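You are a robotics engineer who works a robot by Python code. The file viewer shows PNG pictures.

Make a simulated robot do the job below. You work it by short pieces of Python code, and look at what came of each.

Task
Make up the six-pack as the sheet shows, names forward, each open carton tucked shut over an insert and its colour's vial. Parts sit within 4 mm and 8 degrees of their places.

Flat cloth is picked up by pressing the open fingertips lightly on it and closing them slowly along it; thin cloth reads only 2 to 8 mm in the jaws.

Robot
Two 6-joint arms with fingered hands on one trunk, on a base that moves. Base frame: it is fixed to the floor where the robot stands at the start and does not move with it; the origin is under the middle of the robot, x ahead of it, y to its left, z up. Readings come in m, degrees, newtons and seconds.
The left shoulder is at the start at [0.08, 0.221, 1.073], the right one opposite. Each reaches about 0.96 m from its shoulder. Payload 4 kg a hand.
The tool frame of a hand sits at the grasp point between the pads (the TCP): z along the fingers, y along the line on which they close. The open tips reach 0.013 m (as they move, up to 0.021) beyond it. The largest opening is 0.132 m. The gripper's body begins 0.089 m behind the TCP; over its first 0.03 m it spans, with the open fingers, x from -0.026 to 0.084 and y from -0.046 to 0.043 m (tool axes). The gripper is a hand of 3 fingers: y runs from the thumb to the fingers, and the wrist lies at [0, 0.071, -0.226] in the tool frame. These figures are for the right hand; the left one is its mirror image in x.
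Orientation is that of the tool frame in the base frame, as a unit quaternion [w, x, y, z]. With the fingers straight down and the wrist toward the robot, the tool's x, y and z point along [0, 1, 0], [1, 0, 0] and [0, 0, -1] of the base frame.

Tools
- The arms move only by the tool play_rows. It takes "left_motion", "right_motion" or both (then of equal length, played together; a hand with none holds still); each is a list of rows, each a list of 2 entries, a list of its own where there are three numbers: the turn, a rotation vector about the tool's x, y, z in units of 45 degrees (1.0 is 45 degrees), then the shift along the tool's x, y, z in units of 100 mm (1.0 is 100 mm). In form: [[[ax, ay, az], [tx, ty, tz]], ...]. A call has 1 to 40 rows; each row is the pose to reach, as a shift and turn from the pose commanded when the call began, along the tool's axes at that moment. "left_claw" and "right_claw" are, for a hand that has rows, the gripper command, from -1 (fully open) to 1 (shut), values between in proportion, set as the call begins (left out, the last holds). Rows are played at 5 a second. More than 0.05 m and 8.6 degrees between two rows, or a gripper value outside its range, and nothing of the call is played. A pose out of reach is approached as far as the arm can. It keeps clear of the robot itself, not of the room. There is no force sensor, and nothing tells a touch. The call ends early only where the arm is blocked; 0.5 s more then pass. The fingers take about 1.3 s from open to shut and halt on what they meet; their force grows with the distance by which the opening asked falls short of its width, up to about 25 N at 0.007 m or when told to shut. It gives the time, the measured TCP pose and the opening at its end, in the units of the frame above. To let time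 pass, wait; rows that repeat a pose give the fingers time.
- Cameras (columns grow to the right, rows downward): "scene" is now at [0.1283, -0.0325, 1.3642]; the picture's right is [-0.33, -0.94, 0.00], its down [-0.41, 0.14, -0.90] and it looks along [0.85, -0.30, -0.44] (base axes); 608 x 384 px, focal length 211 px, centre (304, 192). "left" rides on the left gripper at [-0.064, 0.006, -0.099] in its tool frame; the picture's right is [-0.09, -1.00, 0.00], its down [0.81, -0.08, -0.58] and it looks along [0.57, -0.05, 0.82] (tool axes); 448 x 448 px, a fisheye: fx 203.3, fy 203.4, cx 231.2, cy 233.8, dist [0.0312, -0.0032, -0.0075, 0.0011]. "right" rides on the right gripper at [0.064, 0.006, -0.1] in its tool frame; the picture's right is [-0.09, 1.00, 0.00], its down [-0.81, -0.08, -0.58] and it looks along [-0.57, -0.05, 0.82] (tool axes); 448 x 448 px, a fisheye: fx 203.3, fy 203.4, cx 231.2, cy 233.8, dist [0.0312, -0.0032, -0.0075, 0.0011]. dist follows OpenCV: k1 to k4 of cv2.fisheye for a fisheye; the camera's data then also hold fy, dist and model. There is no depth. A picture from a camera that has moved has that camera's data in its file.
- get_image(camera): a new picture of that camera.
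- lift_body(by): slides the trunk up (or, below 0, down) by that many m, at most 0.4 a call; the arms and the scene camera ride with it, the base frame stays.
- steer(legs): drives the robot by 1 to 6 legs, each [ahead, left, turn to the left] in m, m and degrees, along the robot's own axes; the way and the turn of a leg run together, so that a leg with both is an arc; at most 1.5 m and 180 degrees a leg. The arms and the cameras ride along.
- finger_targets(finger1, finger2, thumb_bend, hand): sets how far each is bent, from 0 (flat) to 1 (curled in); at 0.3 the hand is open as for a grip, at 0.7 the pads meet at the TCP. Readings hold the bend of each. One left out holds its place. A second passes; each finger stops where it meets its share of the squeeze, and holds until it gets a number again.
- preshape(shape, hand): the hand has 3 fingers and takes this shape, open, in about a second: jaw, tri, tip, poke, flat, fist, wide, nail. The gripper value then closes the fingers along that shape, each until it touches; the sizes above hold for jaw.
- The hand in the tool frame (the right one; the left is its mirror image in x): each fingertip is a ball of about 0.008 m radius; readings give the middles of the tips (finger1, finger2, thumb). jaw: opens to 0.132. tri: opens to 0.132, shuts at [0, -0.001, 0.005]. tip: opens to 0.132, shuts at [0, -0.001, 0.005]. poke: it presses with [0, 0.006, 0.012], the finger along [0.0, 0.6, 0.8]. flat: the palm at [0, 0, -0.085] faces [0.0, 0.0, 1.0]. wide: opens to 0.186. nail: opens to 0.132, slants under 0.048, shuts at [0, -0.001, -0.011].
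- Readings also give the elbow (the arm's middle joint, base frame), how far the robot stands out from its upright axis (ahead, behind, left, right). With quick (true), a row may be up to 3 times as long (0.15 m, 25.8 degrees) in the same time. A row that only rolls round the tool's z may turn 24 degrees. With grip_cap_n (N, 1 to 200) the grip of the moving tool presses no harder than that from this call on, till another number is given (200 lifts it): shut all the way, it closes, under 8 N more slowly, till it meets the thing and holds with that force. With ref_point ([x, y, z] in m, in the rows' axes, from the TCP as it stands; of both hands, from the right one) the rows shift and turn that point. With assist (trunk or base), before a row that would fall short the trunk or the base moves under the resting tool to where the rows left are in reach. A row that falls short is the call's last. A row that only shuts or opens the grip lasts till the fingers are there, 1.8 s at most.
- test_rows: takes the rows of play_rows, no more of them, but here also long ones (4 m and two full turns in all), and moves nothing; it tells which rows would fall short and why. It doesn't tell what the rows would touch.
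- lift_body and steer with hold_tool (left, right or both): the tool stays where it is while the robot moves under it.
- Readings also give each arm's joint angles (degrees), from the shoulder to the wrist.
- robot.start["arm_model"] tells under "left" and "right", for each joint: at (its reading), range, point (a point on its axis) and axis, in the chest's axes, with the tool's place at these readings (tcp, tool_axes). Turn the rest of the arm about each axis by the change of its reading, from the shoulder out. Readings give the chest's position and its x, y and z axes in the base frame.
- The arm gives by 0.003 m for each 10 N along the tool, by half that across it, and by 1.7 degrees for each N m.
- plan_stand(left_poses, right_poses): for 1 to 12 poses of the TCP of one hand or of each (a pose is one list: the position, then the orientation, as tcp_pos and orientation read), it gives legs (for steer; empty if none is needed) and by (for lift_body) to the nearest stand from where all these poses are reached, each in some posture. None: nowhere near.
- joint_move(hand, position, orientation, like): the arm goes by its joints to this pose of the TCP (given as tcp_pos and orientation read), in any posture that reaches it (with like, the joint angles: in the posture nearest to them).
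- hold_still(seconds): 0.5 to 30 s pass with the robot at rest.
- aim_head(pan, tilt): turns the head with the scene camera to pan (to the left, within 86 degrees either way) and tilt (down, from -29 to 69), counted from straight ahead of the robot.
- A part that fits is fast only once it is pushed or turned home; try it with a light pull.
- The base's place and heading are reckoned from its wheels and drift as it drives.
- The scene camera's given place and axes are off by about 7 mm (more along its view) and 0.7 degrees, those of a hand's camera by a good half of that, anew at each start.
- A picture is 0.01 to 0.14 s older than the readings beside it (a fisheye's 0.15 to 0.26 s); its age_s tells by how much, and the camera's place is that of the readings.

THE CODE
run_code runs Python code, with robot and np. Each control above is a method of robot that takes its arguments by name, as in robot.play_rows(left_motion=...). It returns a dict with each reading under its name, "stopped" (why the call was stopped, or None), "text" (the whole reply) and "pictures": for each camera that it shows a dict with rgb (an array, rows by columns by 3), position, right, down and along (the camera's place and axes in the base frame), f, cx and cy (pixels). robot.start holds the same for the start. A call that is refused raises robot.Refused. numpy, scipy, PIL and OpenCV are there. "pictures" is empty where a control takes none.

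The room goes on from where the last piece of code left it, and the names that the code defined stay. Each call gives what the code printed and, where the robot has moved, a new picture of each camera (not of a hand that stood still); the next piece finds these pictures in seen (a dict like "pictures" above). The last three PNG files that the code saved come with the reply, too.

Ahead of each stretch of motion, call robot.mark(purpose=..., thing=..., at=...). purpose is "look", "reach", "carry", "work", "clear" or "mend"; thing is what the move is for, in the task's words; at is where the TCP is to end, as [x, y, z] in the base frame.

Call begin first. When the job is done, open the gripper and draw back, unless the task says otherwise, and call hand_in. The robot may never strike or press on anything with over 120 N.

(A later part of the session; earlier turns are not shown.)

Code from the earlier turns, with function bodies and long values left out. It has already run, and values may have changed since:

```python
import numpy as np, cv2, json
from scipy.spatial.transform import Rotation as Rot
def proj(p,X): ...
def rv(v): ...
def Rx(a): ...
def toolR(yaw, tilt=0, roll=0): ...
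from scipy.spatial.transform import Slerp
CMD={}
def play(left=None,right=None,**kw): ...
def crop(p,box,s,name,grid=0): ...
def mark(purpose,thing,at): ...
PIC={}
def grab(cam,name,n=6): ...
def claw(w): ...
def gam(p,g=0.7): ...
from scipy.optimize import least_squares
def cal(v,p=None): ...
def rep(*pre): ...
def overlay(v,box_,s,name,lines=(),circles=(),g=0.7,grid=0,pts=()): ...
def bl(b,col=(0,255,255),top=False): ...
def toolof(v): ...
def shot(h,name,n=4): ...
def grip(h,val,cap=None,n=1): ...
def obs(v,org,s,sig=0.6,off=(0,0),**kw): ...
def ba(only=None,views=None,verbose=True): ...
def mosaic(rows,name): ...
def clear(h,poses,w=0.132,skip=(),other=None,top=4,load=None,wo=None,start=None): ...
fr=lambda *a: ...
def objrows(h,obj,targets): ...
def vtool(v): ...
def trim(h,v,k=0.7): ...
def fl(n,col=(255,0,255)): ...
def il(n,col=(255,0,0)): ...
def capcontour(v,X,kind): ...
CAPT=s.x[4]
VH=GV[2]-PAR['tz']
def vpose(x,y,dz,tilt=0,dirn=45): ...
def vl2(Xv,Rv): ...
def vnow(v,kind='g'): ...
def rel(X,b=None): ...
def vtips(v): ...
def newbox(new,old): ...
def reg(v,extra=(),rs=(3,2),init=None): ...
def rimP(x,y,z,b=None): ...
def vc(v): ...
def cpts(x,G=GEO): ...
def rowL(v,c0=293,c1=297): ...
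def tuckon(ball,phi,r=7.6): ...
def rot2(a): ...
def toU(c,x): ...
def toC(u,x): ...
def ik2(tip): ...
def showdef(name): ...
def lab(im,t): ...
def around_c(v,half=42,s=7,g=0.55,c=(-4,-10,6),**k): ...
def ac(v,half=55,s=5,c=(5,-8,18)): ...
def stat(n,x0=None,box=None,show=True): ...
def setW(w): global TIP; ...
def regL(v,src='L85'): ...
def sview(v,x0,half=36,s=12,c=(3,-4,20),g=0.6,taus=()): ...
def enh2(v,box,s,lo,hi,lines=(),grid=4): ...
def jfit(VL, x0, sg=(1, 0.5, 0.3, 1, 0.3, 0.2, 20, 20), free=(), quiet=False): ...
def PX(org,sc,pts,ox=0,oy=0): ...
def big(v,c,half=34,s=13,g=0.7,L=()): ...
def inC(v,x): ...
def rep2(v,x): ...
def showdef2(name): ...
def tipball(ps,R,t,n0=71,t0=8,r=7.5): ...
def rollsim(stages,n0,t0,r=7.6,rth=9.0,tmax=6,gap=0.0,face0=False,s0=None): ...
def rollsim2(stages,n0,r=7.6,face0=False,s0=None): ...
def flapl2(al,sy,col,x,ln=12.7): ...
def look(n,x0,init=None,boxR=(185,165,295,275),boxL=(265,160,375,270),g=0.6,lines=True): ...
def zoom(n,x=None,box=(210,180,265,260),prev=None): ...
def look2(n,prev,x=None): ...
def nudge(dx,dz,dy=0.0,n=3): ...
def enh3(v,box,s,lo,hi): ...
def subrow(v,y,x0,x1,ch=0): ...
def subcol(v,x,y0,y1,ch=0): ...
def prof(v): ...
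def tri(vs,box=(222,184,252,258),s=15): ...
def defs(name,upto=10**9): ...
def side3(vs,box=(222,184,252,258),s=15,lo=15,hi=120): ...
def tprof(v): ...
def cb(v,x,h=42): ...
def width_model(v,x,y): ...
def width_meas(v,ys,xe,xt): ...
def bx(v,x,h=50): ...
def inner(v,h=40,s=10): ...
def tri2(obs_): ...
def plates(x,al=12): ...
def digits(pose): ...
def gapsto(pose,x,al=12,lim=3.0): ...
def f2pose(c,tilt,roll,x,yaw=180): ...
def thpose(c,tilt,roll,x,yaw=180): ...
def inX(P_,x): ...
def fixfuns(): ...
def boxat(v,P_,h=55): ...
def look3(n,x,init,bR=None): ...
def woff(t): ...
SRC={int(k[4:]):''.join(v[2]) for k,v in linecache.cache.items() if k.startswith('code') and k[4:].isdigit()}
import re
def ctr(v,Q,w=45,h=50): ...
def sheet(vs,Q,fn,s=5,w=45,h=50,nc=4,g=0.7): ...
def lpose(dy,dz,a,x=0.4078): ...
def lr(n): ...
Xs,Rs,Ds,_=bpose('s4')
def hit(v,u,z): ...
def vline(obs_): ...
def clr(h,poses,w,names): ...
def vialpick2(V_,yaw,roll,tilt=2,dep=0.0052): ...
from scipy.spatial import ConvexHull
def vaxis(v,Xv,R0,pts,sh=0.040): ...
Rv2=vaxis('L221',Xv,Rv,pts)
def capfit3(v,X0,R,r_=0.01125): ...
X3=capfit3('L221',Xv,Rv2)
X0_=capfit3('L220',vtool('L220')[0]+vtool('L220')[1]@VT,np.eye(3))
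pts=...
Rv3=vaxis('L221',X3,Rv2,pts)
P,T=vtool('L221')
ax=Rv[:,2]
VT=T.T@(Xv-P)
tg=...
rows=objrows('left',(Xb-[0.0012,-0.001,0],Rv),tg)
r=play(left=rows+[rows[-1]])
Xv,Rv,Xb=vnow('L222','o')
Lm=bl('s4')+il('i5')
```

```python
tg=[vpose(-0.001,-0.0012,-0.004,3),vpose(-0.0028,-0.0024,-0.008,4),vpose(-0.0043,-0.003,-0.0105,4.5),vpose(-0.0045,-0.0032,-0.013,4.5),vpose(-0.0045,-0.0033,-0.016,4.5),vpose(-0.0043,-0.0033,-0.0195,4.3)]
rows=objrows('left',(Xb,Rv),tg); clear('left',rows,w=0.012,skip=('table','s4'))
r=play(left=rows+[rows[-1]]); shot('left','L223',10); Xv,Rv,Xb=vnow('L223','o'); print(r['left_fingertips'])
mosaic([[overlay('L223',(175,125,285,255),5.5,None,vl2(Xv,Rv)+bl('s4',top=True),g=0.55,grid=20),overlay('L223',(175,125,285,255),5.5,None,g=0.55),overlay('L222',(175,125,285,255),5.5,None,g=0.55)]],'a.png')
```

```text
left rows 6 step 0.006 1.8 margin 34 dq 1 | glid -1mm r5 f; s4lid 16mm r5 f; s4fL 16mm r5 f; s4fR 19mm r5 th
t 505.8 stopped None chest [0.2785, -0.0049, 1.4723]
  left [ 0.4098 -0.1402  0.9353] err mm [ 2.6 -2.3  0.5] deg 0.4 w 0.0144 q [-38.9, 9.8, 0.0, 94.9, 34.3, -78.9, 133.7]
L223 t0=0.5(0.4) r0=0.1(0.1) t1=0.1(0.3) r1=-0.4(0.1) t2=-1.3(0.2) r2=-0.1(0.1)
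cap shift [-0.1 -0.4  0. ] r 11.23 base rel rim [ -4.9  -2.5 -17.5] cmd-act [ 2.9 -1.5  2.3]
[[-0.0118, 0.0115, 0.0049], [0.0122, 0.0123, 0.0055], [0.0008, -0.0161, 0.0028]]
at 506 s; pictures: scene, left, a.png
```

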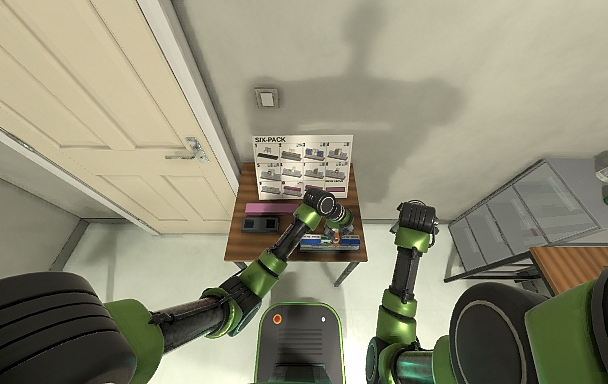

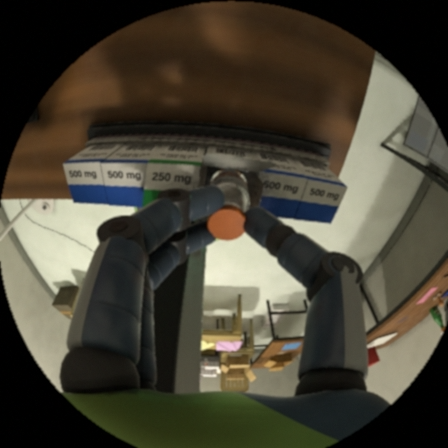

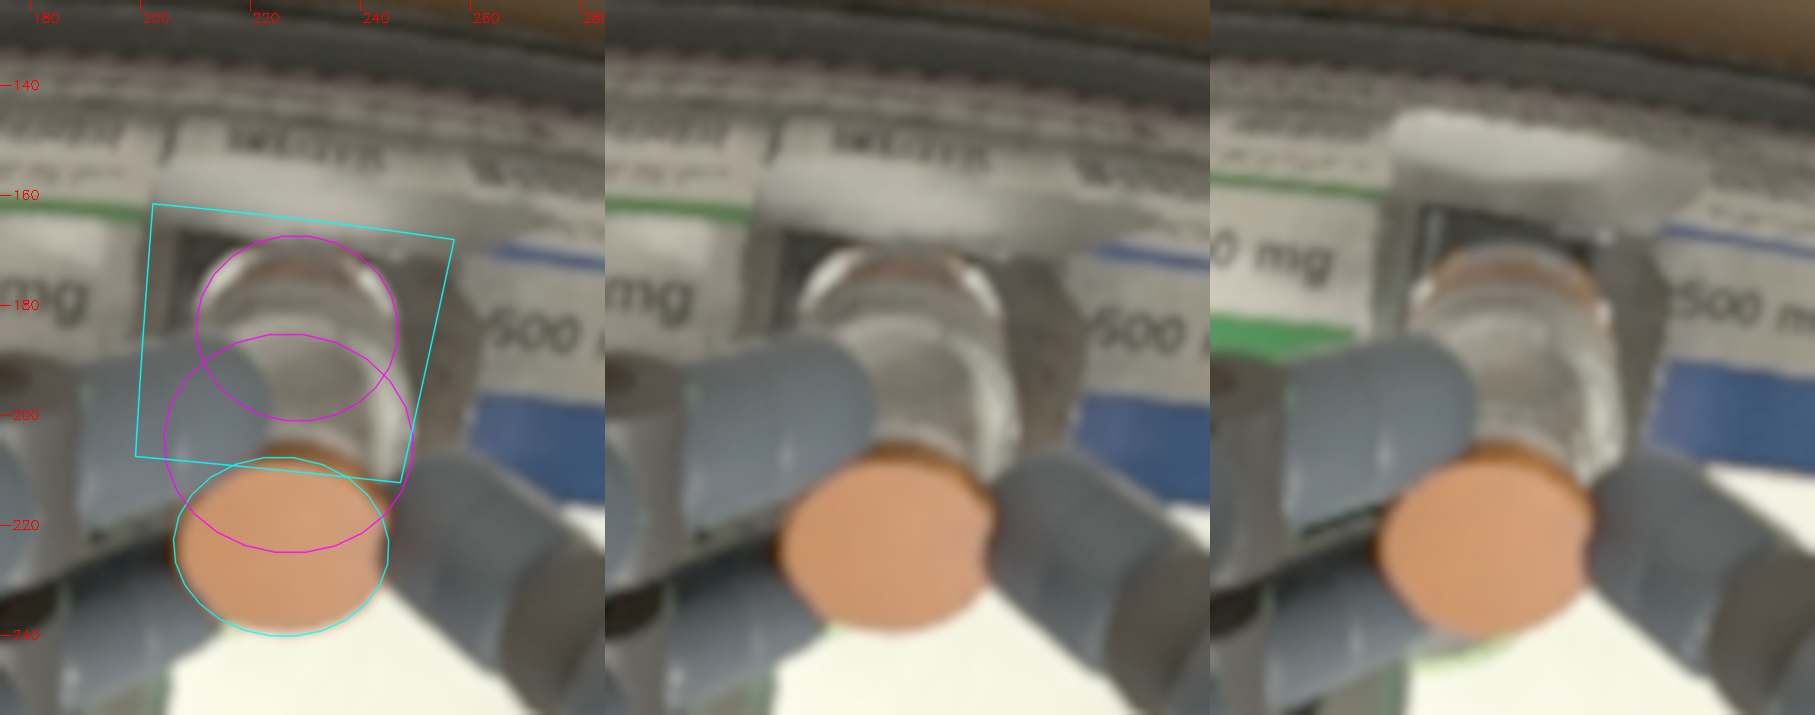

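```python
Xb2=Xb+[0.0003,0,-0.001]
tg=[vpose(-0.0028,-0.002,-0.025,3.2),vpose(-0.0008,-0.0003,-0.030,1.8),vpose(0.0010,0.0012,-0.034,0.5),vpose(0.0012,0.0014,-0.0365,0),vpose(-0.0002,0.0004,-0.0375,0),vpose(-0.0005,0.0,-0.0375,0)]
rows=objrows('left',(Xb2,Rv),tg); clear('left',rows,w=0.014,skip=('table','s4'),top=6)
r=play(left=rows+[rows[-1]]); shot('left','L224',10); Xv,Rv,Xb=vnow('L224','o'); print(r['left_fingertips'],rel(vtips('L224')))
mosaic([[overlay('L224',(165,125,295,265),6,None,vl2(Xv,Rv)+bl('s4',top=True),g=0.55,grid=20),overlay('L224',(165,125,295,265),6,None,g=0.55)]],'a.png')
```

```text
left rows 6 step 0.006 1.4 margin 37 dq 1 | glid -8mm r2 f; s4fL 0mm r4 f; s4fR 2mm r5 th; s4lid 6mm r3 f; s3c 9mm r4 f; s5 9mm r5 th
t 507.3 stopped None chest [0.2784, -0.0049, 1.4724]
  left [ 0.41   -0.1407  0.9169] err mm [ 1.9 -2.1  0.9] deg 0.4 w 0.0144 q [-41.2, 9.5, 0.0, 93.0, 29.3, -76.2, 133.3]
L224 t0=-0.6(0.3) r0=0.1(0.1) t1=0.8(0.3) r1=-0.3(0.1) t2=-1.3(0.2) r2=0.1(0.1)
cap shift [-0.2 -0.4  0. ] r 11.23 base rel rim [ -0.1   1.9 -36.4] cmd-act [3.4 0.2 2.5]
[[-0.0118, 0.0115, 0.0049], [0.0122, 0.0123, 0.0055], [0.0008, -0.0161, 0.0028]] [[ 13.3  13.3  18.7]
 [-10.8  13.   18.8]
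 [  2.  -14.9  20.7]]
at 507 s; pictures: scene, left, a.png
```

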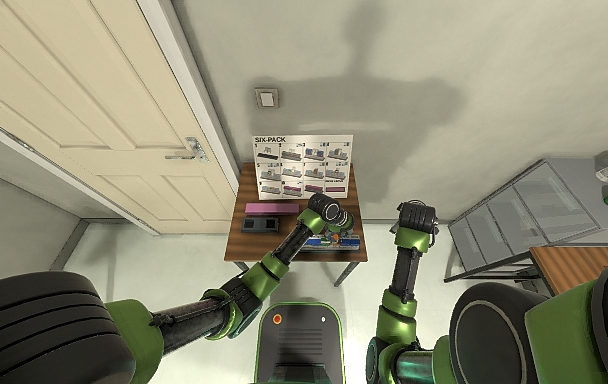

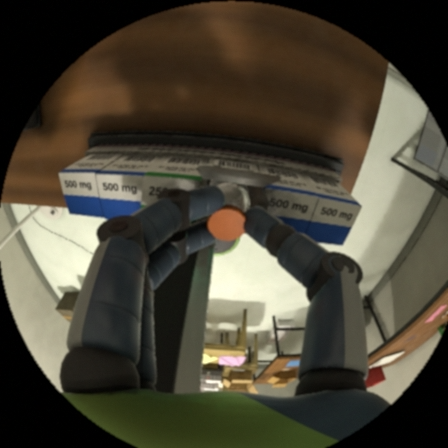

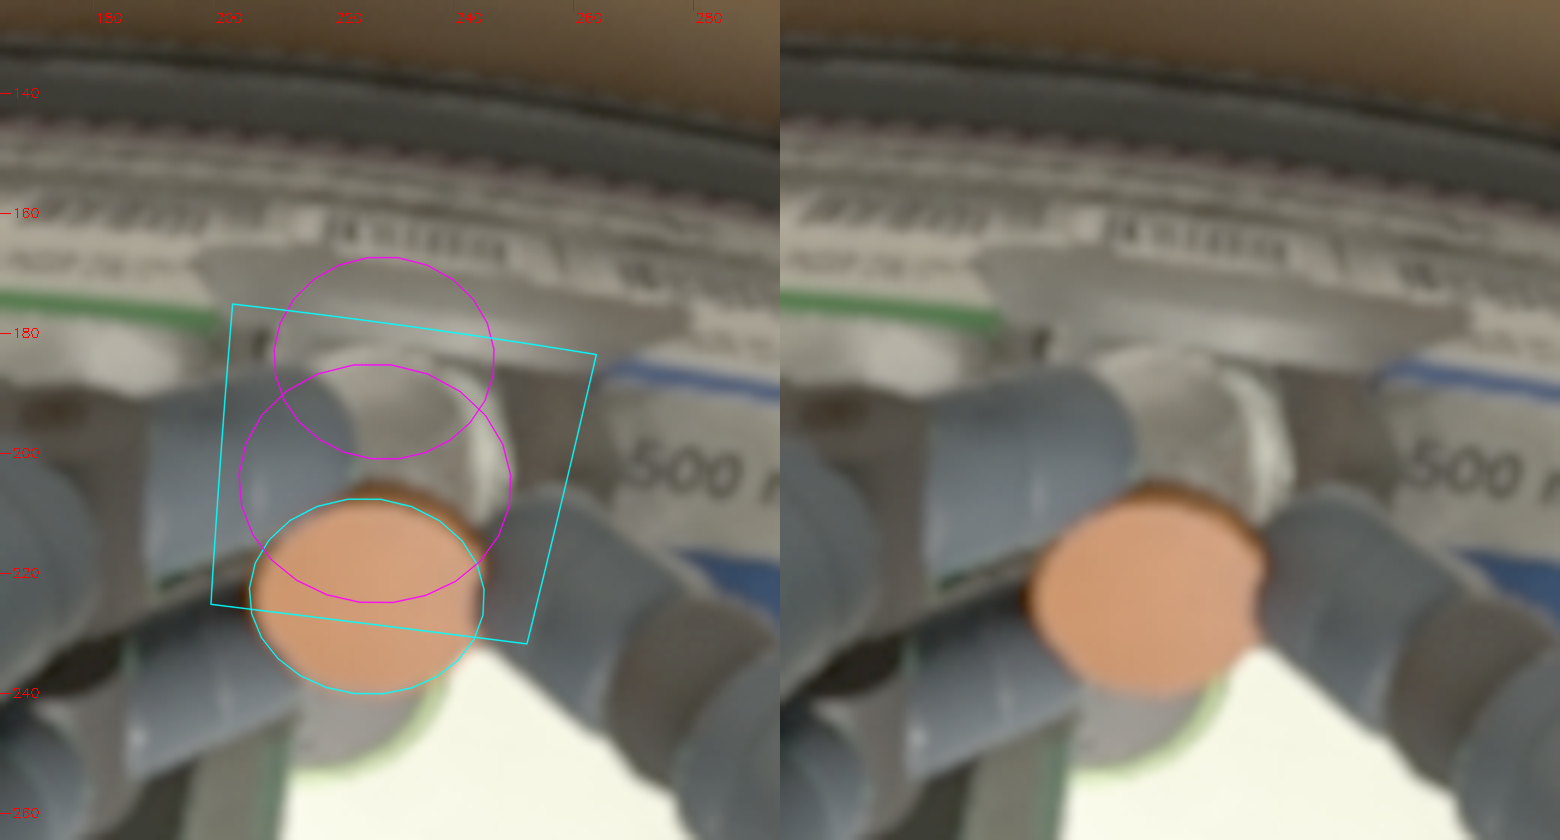

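```python
P,T=CMD['left']
rows=[(P+[-0.0005,0.0005,-0.001],T),(P+[-0.001,0.001,0.0],T),(P+[-0.0015,0.0015,0.003],T),(P+[-0.002,0.002,0.008],T)]
mark('clear','orange vial',rows[-1][0])
r=play(left=rows+[rows[-1]],left_claw=claw(0.026))
shot('left','L225',10); reg('L225'); print(PIC['L225']['tips'],rel(vtips('L225')))
Xt=Xs+[-0.0005,0,0.0008+VH]
mosaic([[overlay('L225',(165,125,295,265),6,None,vl2(Xt,np.eye(3))[:24]+bl('s4',top=True)+fl('of'),g=0.55,grid=20),overlay('L225',(165,125,295,265),6,None,g=0.55)]],'a.png')
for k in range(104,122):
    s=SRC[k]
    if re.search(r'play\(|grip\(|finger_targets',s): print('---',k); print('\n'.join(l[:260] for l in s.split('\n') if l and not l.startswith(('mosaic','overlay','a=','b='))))
```

```text
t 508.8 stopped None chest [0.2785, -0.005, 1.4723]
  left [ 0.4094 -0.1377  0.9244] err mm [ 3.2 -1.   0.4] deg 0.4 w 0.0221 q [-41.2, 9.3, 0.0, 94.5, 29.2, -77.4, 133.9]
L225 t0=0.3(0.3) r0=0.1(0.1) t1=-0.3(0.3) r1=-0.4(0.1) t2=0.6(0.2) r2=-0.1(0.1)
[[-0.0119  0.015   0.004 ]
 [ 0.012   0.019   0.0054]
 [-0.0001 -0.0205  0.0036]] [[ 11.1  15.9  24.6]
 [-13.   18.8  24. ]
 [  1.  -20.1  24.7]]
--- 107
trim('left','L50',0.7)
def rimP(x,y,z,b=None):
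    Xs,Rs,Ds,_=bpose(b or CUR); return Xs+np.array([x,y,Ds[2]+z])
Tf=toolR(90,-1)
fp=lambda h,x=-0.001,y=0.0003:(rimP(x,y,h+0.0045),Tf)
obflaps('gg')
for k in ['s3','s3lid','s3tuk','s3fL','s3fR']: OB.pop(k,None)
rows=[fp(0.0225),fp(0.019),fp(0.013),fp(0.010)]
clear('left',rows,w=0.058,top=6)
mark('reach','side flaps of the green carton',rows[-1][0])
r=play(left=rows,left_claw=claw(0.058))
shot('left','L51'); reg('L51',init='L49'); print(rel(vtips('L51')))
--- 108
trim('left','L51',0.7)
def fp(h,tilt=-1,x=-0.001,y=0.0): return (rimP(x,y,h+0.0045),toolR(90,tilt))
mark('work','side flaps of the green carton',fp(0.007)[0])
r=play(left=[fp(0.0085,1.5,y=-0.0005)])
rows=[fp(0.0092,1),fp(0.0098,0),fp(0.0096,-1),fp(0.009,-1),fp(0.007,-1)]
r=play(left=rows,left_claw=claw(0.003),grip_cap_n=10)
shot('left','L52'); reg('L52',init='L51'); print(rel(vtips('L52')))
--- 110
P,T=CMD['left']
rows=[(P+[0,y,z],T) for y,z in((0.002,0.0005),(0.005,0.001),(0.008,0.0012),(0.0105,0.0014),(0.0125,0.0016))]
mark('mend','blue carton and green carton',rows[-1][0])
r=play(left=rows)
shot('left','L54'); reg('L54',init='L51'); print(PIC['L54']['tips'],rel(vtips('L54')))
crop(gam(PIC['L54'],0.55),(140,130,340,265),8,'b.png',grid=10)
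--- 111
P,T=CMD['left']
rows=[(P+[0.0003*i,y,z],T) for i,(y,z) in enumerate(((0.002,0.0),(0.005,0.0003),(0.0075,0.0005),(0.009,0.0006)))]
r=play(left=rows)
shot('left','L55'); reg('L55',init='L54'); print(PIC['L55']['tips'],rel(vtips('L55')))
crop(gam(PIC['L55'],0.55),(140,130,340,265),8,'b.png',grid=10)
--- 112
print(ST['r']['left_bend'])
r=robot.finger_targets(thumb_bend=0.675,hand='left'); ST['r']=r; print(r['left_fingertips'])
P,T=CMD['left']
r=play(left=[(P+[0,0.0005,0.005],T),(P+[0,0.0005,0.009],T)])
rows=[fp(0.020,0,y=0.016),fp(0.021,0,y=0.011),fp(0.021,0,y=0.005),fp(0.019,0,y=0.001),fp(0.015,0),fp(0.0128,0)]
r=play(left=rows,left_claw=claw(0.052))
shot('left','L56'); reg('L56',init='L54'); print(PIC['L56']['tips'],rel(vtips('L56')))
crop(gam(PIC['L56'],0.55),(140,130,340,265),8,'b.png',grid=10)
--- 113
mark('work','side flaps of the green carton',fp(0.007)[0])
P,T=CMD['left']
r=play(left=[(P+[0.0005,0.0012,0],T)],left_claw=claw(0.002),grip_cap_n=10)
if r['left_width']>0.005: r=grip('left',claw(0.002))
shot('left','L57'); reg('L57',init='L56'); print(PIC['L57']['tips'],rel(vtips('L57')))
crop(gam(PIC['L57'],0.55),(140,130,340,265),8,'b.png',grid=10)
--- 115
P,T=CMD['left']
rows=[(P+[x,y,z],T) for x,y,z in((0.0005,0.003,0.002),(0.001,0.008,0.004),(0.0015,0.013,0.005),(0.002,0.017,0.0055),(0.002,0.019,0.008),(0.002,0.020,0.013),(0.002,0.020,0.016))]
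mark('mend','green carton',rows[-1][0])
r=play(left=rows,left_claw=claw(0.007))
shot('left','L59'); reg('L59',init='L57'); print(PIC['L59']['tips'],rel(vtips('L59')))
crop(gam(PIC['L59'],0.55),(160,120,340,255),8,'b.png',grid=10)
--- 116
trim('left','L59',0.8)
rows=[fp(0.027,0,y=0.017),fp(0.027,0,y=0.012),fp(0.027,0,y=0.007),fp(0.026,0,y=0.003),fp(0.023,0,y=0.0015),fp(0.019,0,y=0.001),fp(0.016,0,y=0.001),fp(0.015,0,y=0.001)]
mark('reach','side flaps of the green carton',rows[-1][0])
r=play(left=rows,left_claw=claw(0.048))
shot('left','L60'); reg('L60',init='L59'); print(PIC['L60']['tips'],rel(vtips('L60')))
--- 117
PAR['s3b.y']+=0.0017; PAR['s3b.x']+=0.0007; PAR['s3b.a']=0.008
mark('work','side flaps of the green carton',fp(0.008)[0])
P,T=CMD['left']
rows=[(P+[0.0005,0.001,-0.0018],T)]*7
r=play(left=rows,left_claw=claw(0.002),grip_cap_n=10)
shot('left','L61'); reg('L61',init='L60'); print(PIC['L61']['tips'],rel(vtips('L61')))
at 509 s; pictures: scene, left, a.png
```

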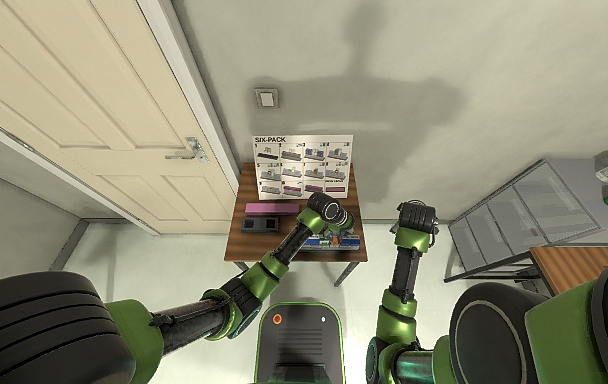

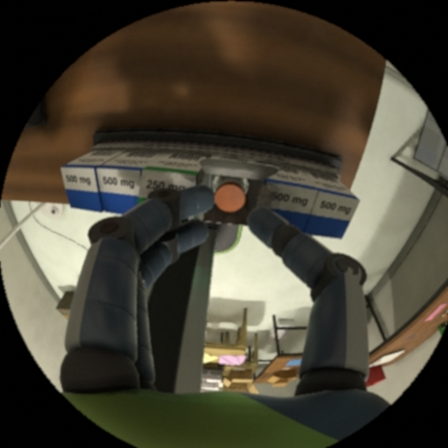

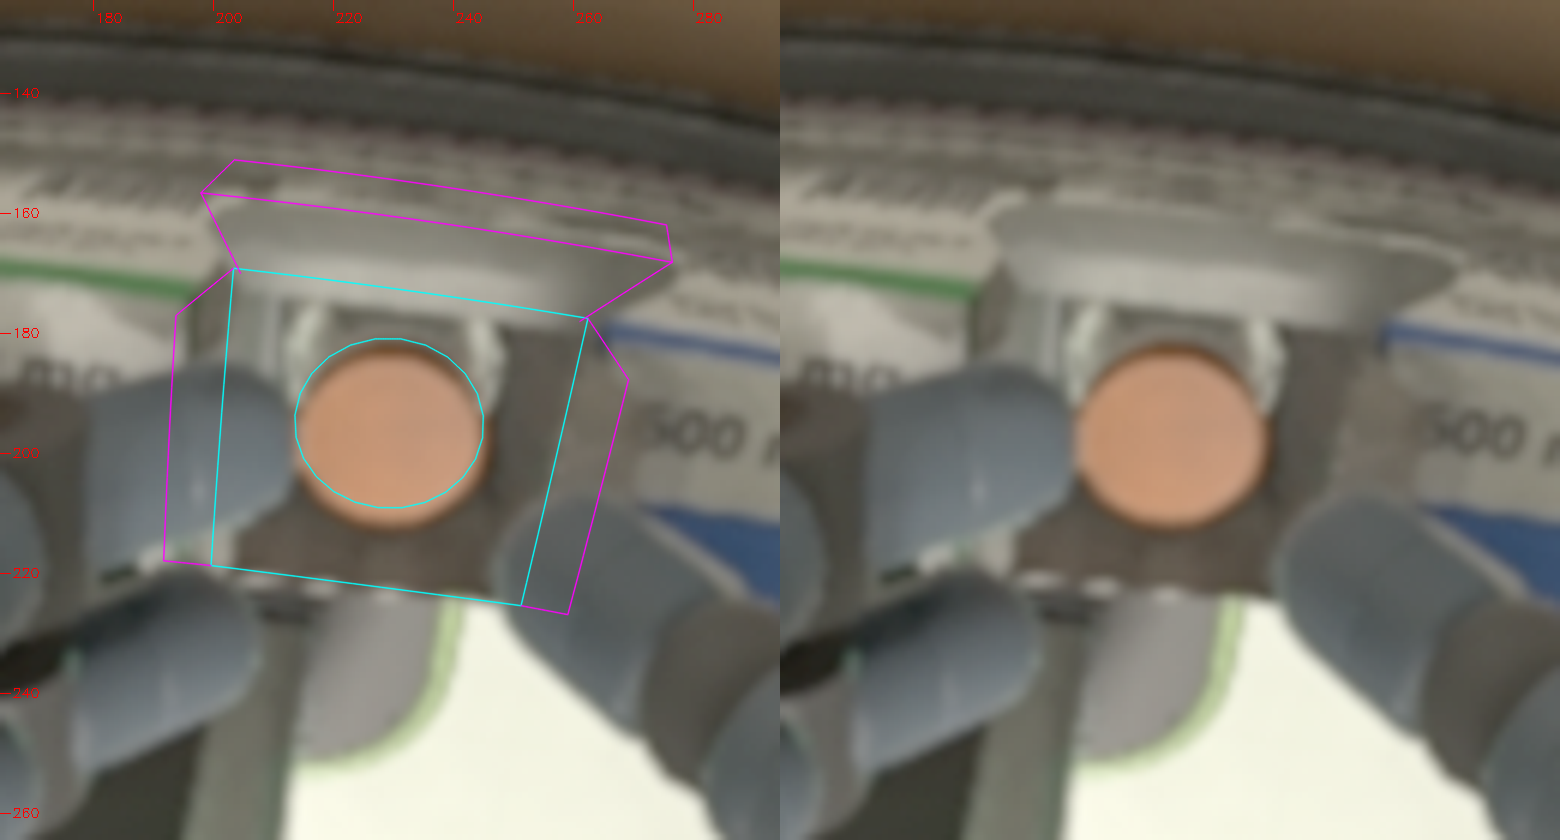

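```python
trim('left','L225',0.8)
def fp(h,tilt=0,x=0.0005,y=0.0005): return (rimP(x,y,h+0.0047),toolR(90,tilt))
mark('reach','side flaps of the orange carton',fp(0.0145)[0])
r=play(left=[fp(0.031),fp(0.034)])
rows=[fp(0.034),fp(0.031),fp(0.024),fp(0.018),fp(0.0152),fp(0.0152)]
r=play(left=rows,left_claw=claw(0.05),grip_cap_n=200)
shot('left','L226',10); reg('L226',init='L225'); print(PIC['L226']['tips'],rel(vtips('L226')))
mosaic([[overlay('L226',(140,130,320,265),5,None,bl('s4',top=True)+fl('of')+bl('s5',top=True)+bl('s2',top=True),vc('L226'),g=0.55,grid=20),overlay('L226',(140,130,320,265),5,None,g=0.55)]],'a.png')
```

```text
trim left [ 3.2 -2.7 -0.6] [0.43 0.29 0.11]
t 509.9 stopped None chest [0.2785, -0.005, 1.4723]
  left [ 0.4084 -0.1388  0.9364] err mm [-1.5  0.3  2.9] deg 0.5 w 0.0266 q [-41.2, 8.7, 0.0, 96.9, 29.6, -78.2, 132.6]
t 511.7 stopped None chest [0.2785, -0.0049, 1.4723]
  left [ 0.4082 -0.1381  0.9159] err mm [-1.6  1.   1.2] deg 0.6 w 0.05 q [-41.2, 8.5, 0.0, 94.0, 30.0, -75.5, 131.0]
L226 t0=-0.7(0.3) r0=-0.2(0.1) t1=-0.2(0.3) r1=-0.1(0.1) t2=-2.2(0.2) r2=0.1(0.1)
[[-0.0119  0.0334  0.0047]
 [ 0.0121  0.0336  0.0053]
 [ 0.     -0.0336  0.0046]] [[ 11.1  36.   18.4]
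 [-12.9  35.7  18.1]
 [  0.6 -31.2  18.8]]
at 512 s; pictures: scene, left, a.png
```

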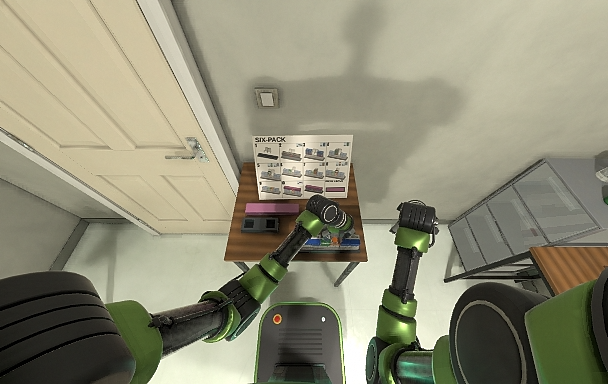

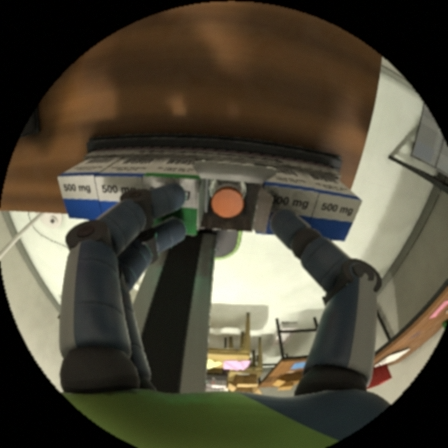

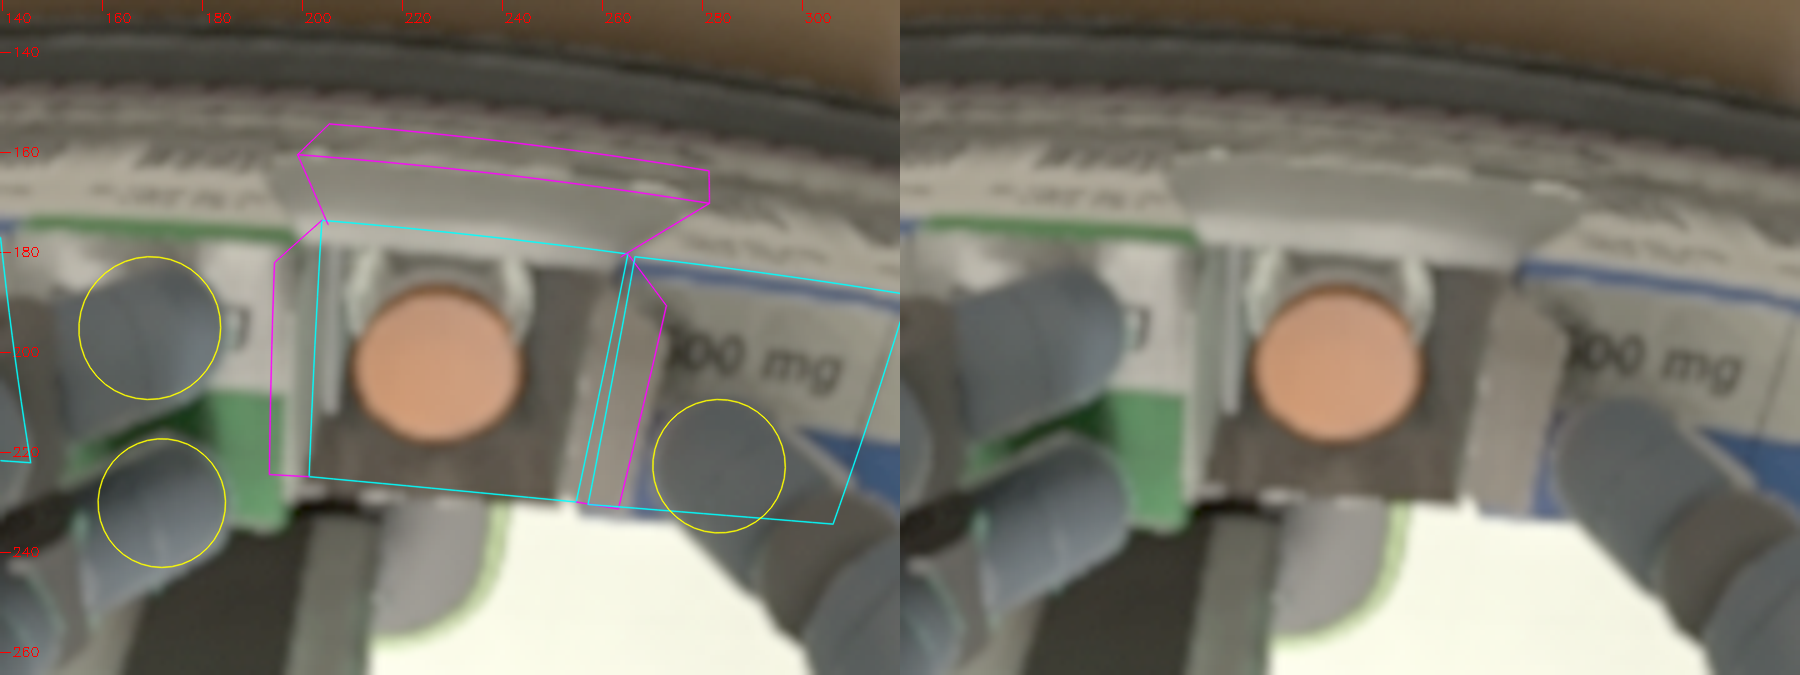

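```python
newbox('s4b','s4')
obs('L226',(140,130),5,0.8,off=(900,0),s4b_FRT=(1463,506),s4b_BRT=(1518,268),s4b_BLT=(1200,240)); ba(only=fr('s4b'),views=['L226'],verbose=False); rep('s4b')
print(rel(vtips('L60'),'s3b'),rel(vtips('L61'),'s3b'),PIC['L61']['tips'],toolof('L61')[0],toolof('L226')[0])
P,T=CMD['left']
mark('work','side flaps of the orange carton',P-[0,0,0.008])
r=play(left=[(P+[0,0,-0.002],T)]*7,left_claw=claw(0.002),grip_cap_n=10)
shot('left','L227',10); reg('L227',init='L226'); print(PIC['L227']['tips'],rel(vtips('L227'),'s4b'))
mosaic([[overlay('L227',(140,130,320,265),5,None,bl('s4b',top=True)+bl('s5',top=True)+bl('s2',top=True),vc('L227'),g=0.55,grid=20),overlay('L227',(140,130,320,265),5,None,g=0.55)]],'a.png')
```

```text
s4b x=407.3(0.4) y=-137.9(0.4) a=-0.3(0.7)
[[ 10.9  31.3  16.1]
 [-12.8  31.2  16.7]
 [ -2.4 -33.8  17.6]] [[ 11.6   6.3  13.4]
 [-12.1   4.9  12.1]
 [ -0.2  -6.3  15.1]] [[-0.0118  0.0059  0.0054]
 [ 0.0119  0.0042  0.0067]
 [-0.0002 -0.0069  0.0037]] [ 0.4063 -0.0991  0.9134] [ 0.4083 -0.1382  0.9162]
t 513.6 stopped None chest [0.2785, -0.0049, 1.4723]
  left [ 0.4107 -0.1389  0.9146] err mm [0.8 0.2 1.9] deg 0.6 w 0.0258 q [-41.2, 8.6, 0.0, 93.5, 30.0, -75.2, 130.9]
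L227 t0=-1.3(0.4) r0=0.2(0.1) t1=0.9(0.3) r1=-0.1(0.1) t2=-1.3(0.2) r2=0.2(0.1)
[[-0.012   0.0119  0.0049]
 [ 0.0122  0.0085  0.0048]
 [ 0.     -0.031   0.0037]] [[ 15.6  12.4  15.3]
 [ -8.5   8.8  15.5]
 [  4.  -30.6  16.7]]
at 515 s; pictures: scene, left, a.png
```

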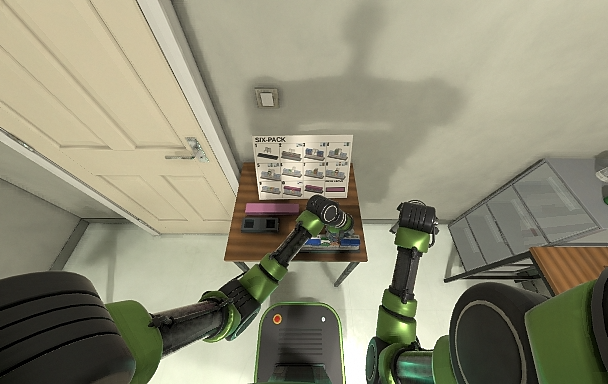

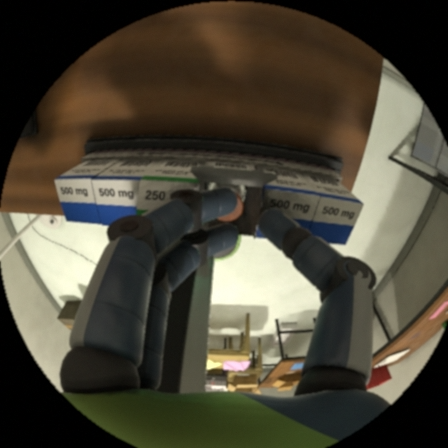

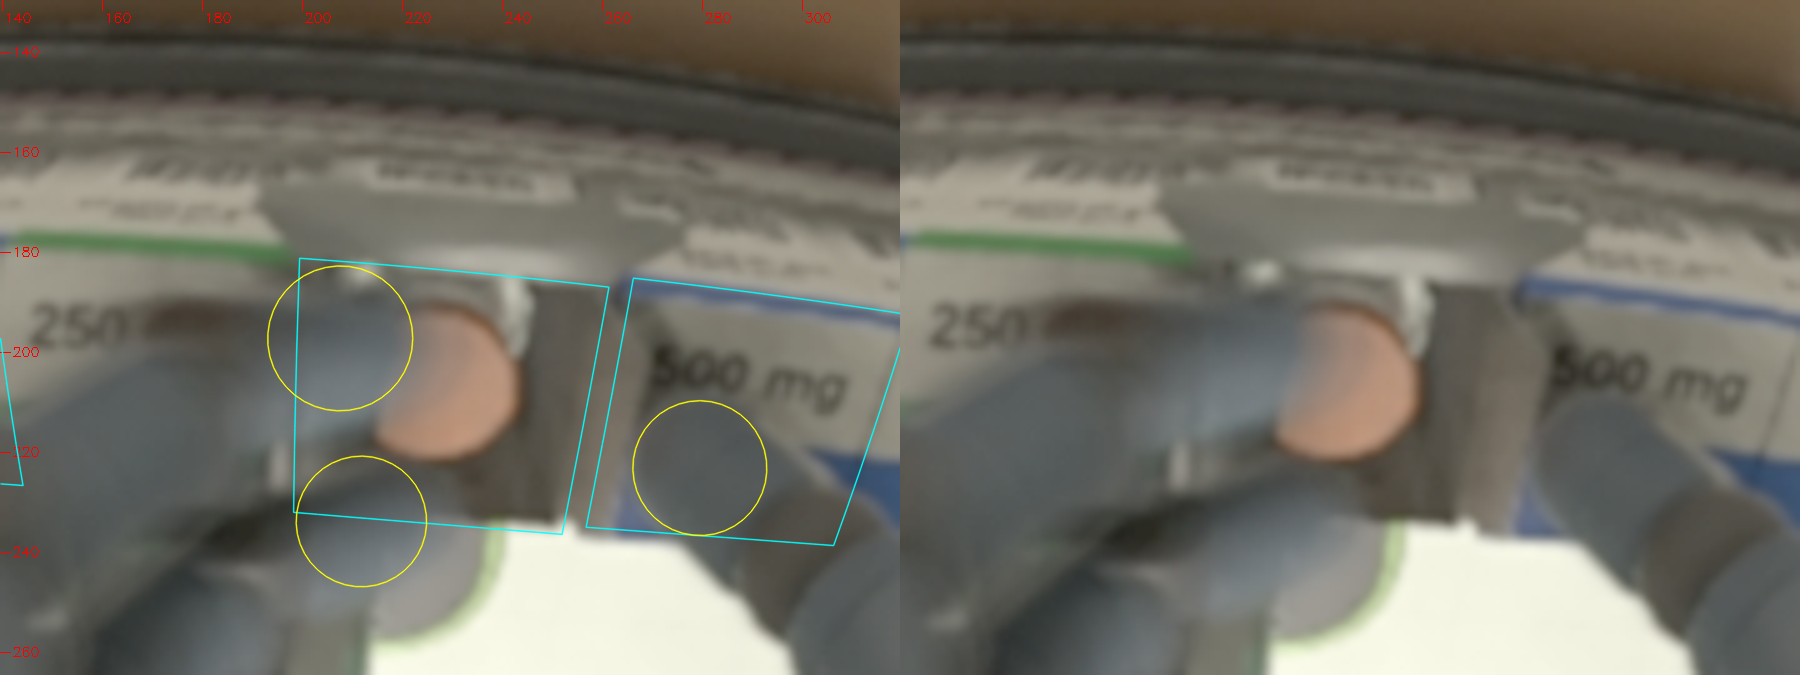

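```python
r=grip('left',claw(0.002),10)
shot('left','L228',10); reg('L228',init='L227'); print(PIC['L228']['tips'],rel(vtips('L228'),'s4b'))
mosaic([[overlay('L228',(140,130,320,265),5,None,bl('s4b',top=True)+bl('s5',top=True)+bl('s2',top=True),vc('L228'),g=0.55,grid=20),overlay('L228',(140,130,320,265),5,None,g=0.55)]],'a.png')
```

```text
t 516.7 stopped None chest [0.2785, -0.0049, 1.4723]
  left [ 0.4107 -0.1389  0.9146] err mm [0.8 0.2 1.9] deg 0.6 w 0.0 q [-41.2, 8.6, 0.0, 93.5, 30.0, -75.2, 130.9]
  tips [[-0.0121, 0.0021, 0.0042], [0.0115, 0.0026, 0.0038], [0.0002, -0.0057, 0.0038]] [0.73, 0.73, 0.71]
L228 t0=-0.9(0.3) r0=0.0(0.1) t1=0.8(0.3) r1=-0.3(0.1) t2=-0.9(0.2) r2=0.3(0.0)
[[-0.0121  0.0021  0.0042]
 [ 0.0115  0.0026  0.0038]
 [ 0.0002 -0.0057  0.0038]] [[15.5  2.5 15.9]
 [-8.1  2.8 16.4]
 [ 3.3 -5.4 16.4]]
at 517 s; pictures: scene, left, a.png
```

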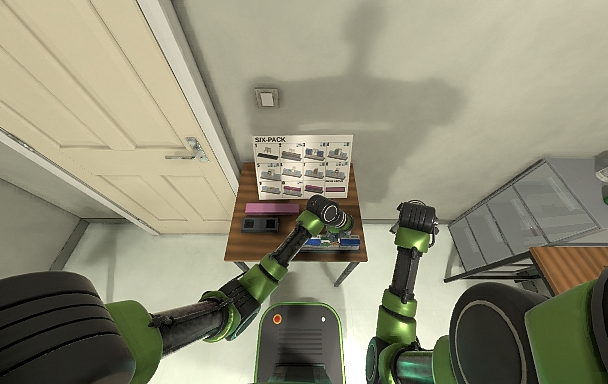

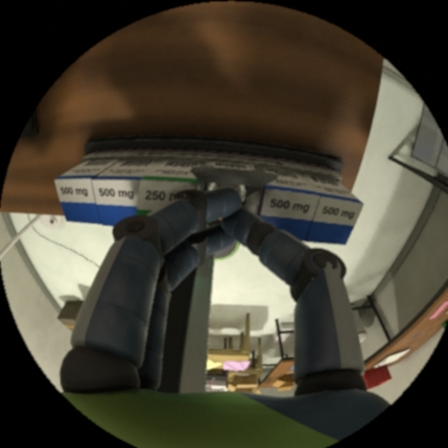

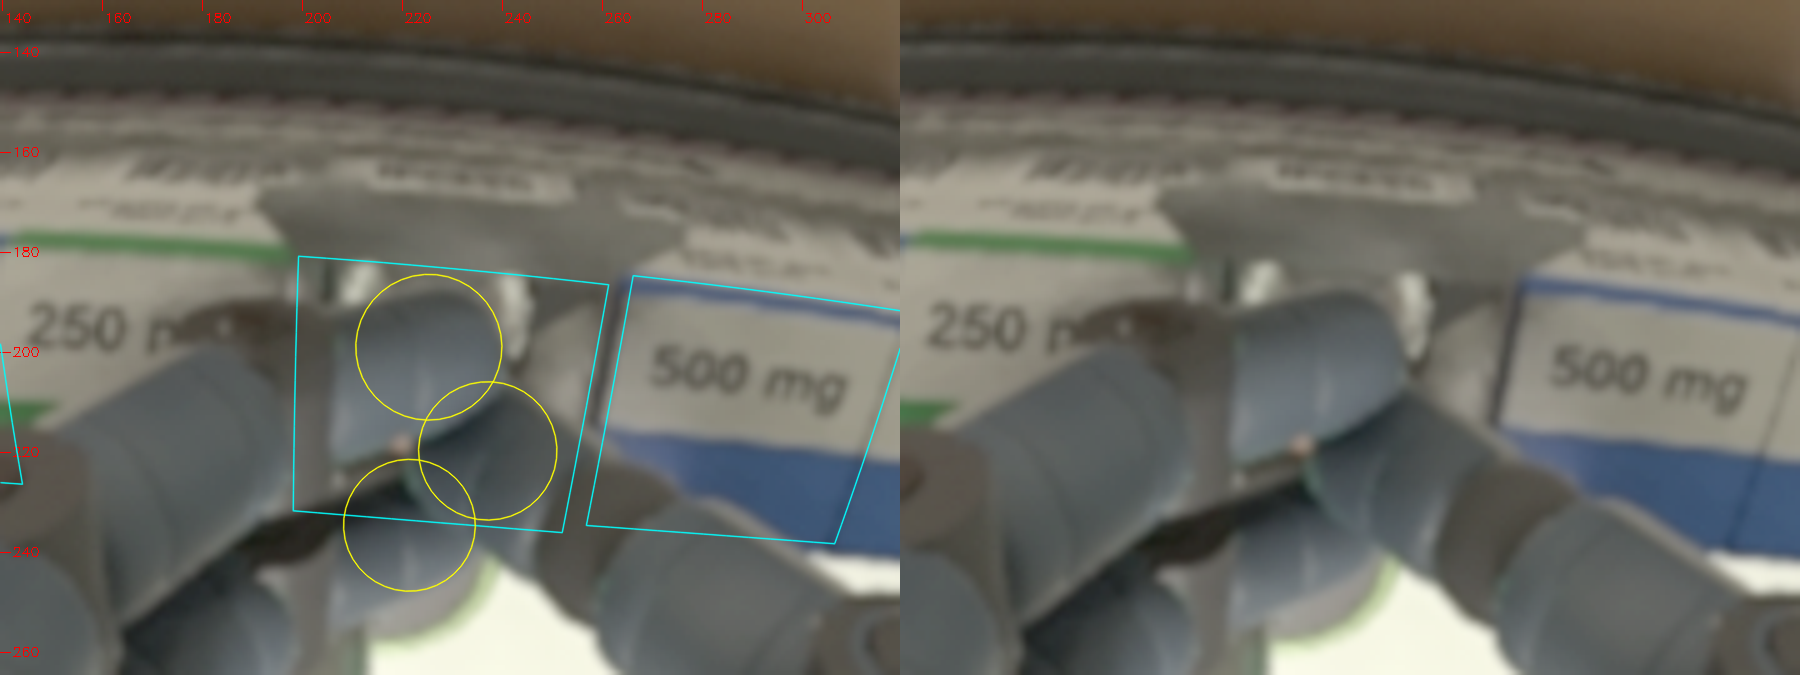

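```python
CUR='s4b'; x4=np.r_[0,0,0,0,0,0,118,0]
def flapl3(al,sy,col,x,ln=12.7):
    a=np.radians(al); _,O,R=cpts(x)
    f=lambda X,s:O+R@np.array([X,sy*(18.3-s*np.cos(a)),-0.7+s*np.sin(a)])/1000
    P=[f(-16.5,0),f(-12.2,ln),f(14.8,ln),f(16.5,0)]
    return [(P[i],P[i+1],col) for i in range(3)]
showdef2('_cp')
shot('left','L228b',20)
Lf=[l for a,c in((30,(255,0,0)),(50,(0,255,0)),(70,(0,0,255))) for sy in(1,-1) for l in flapl3(a,sy,c,x4)]
mosaic([[overlay('L228',(185,170,275,250),10,None,Lf+bl('s4b',top=True),g=0.55),np.array(enh3('L228b',(185,170,275,250),10,10,120))]],'a.png')
s_=grab('scene','S228',12); crop(gam(s_,0.8),(318,215,358,255),22,'b.png',10)
```

```text
at 517 s; pictures: a.png, b.png
```

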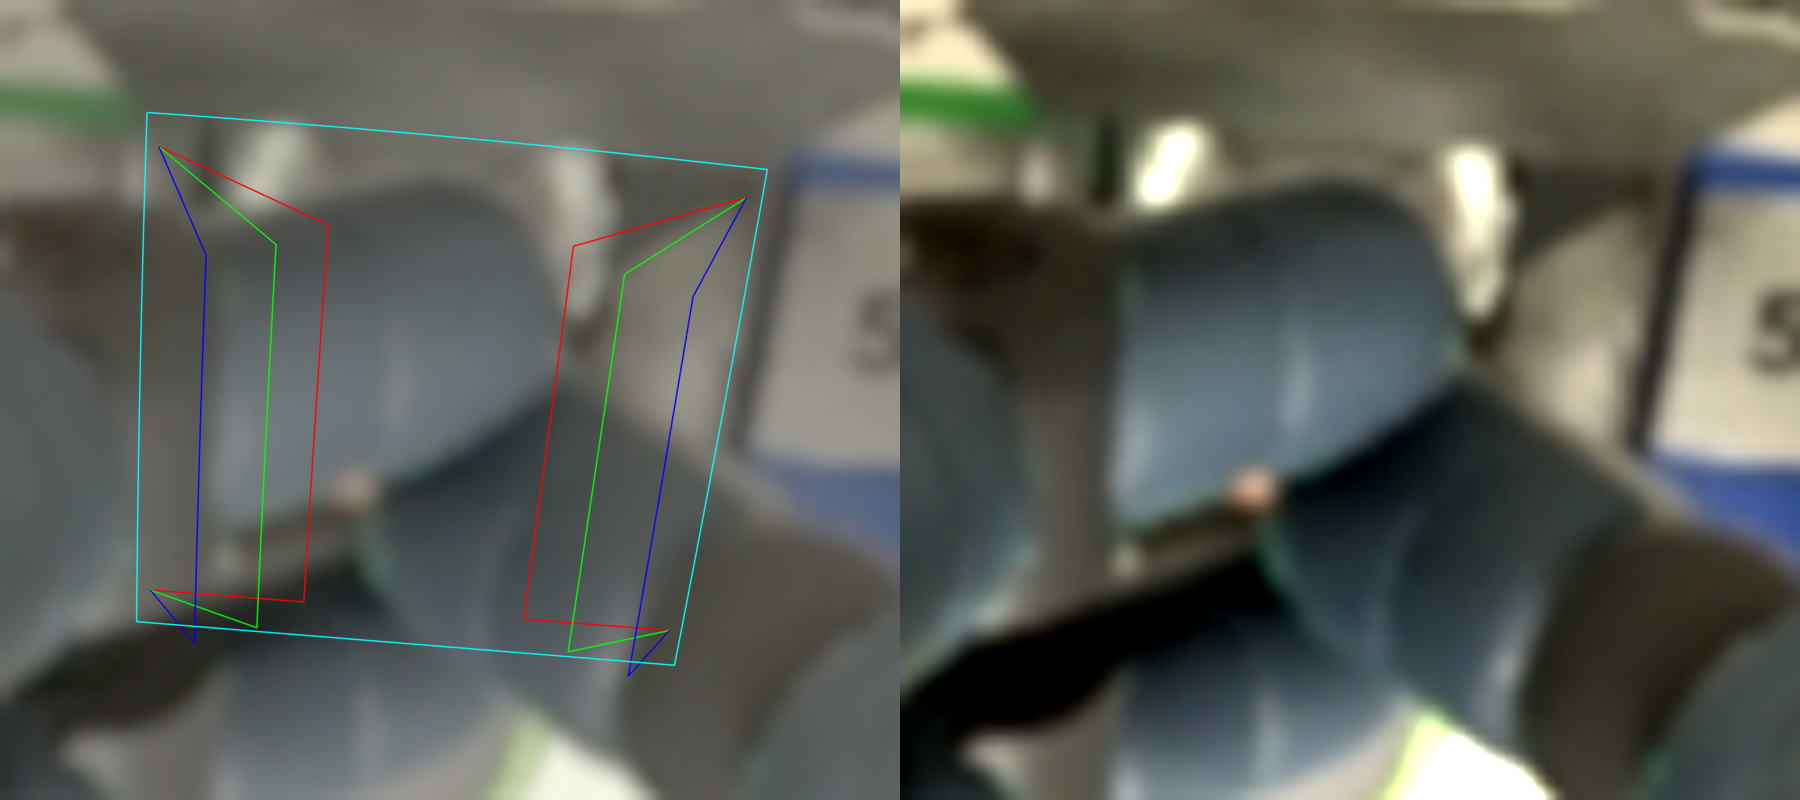

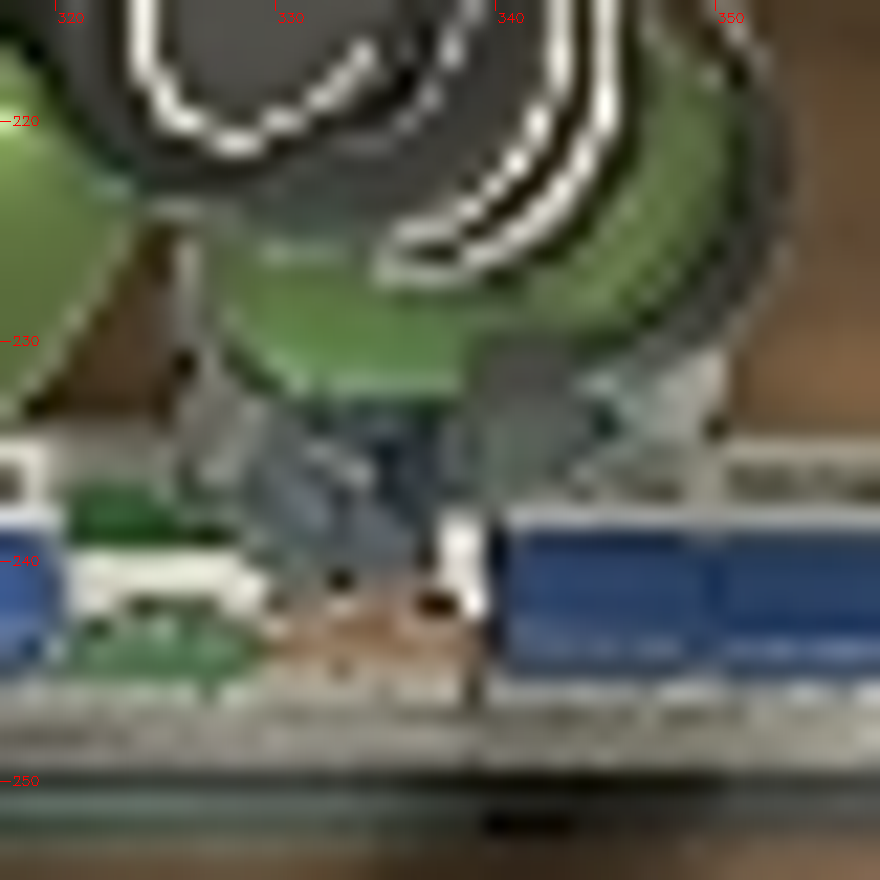

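```python
P,T=CMD['left']; act=rel(vtips('L228'),'s4b'); c0=np.array([3.5,0.3,15.8])
def fq(x,y,h): return (P+(np.array([x,y,h])-c0)/1000,T)
mark('work','side flaps of the orange carton',fq(0,0,9)[0])
r=play(left=[fq(1.5,0,21),fq(0,0,24.5)])
r=play(left=[fq(0,0,24.5),fq(0,0,22),fq(0,0,17),fq(0,0,13),fq(0,0,11),fq(0,0,11)],left_claw=claw(0.012),grip_cap_n=200)
shot('left','L229',10); reg('L229',init='L228'); print(PIC['L229']['tips'],rel(vtips('L229'),'s4b'))
Lf=[l for a,c in((-15,(255,0,0)),(20,(0,255,0))) for sy in(1,-1) for l in flapl3(a,sy,c,x4)]
mosaic([[overlay('L229',(170,165,290,260),7.5,None,Lf+bl('s4b',top=True),vc('L229'),g=0.55),overlay('L229',(170,165,290,260),7.5,None,g=0.5)]],'a.png')
```

```text
t 517.6 stopped None chest [0.2784, -0.0049, 1.4723]
  left [ 0.4071 -0.1414  0.9239] err mm [ 0.7 -2.1  2.5] deg 0.5 w 0.0 q [-41.6, 8.5, 0.0, 95.0, 29.6, -76.2, 132.0]
t 520.0 stopped None chest [0.2783, -0.0049, 1.4724]
  left [ 0.4066 -0.1414  0.9101] err mm [ 0.3 -2.   2.2] deg 0.5 w 0.0129 q [-41.5, 8.2, 0.0, 93.3, 30.0, -74.4, 130.7]
L229 t0=-1.5(0.3) r0=-0.0(0.1) t1=0.2(0.3) r1=-0.1(0.1) t2=-0.2(0.2) r2=0.2(0.0)
[[-0.0124  0.0131  0.005 ]
 [ 0.0121  0.014   0.0059]
 [-0.0003 -0.0155  0.0044]] [[ 12.1  12.7   9.9]
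 [-12.5  13.4   9.2]
 [  0.2 -16.   10.8]]
at 520 s; pictures: scene, left, a.png
```

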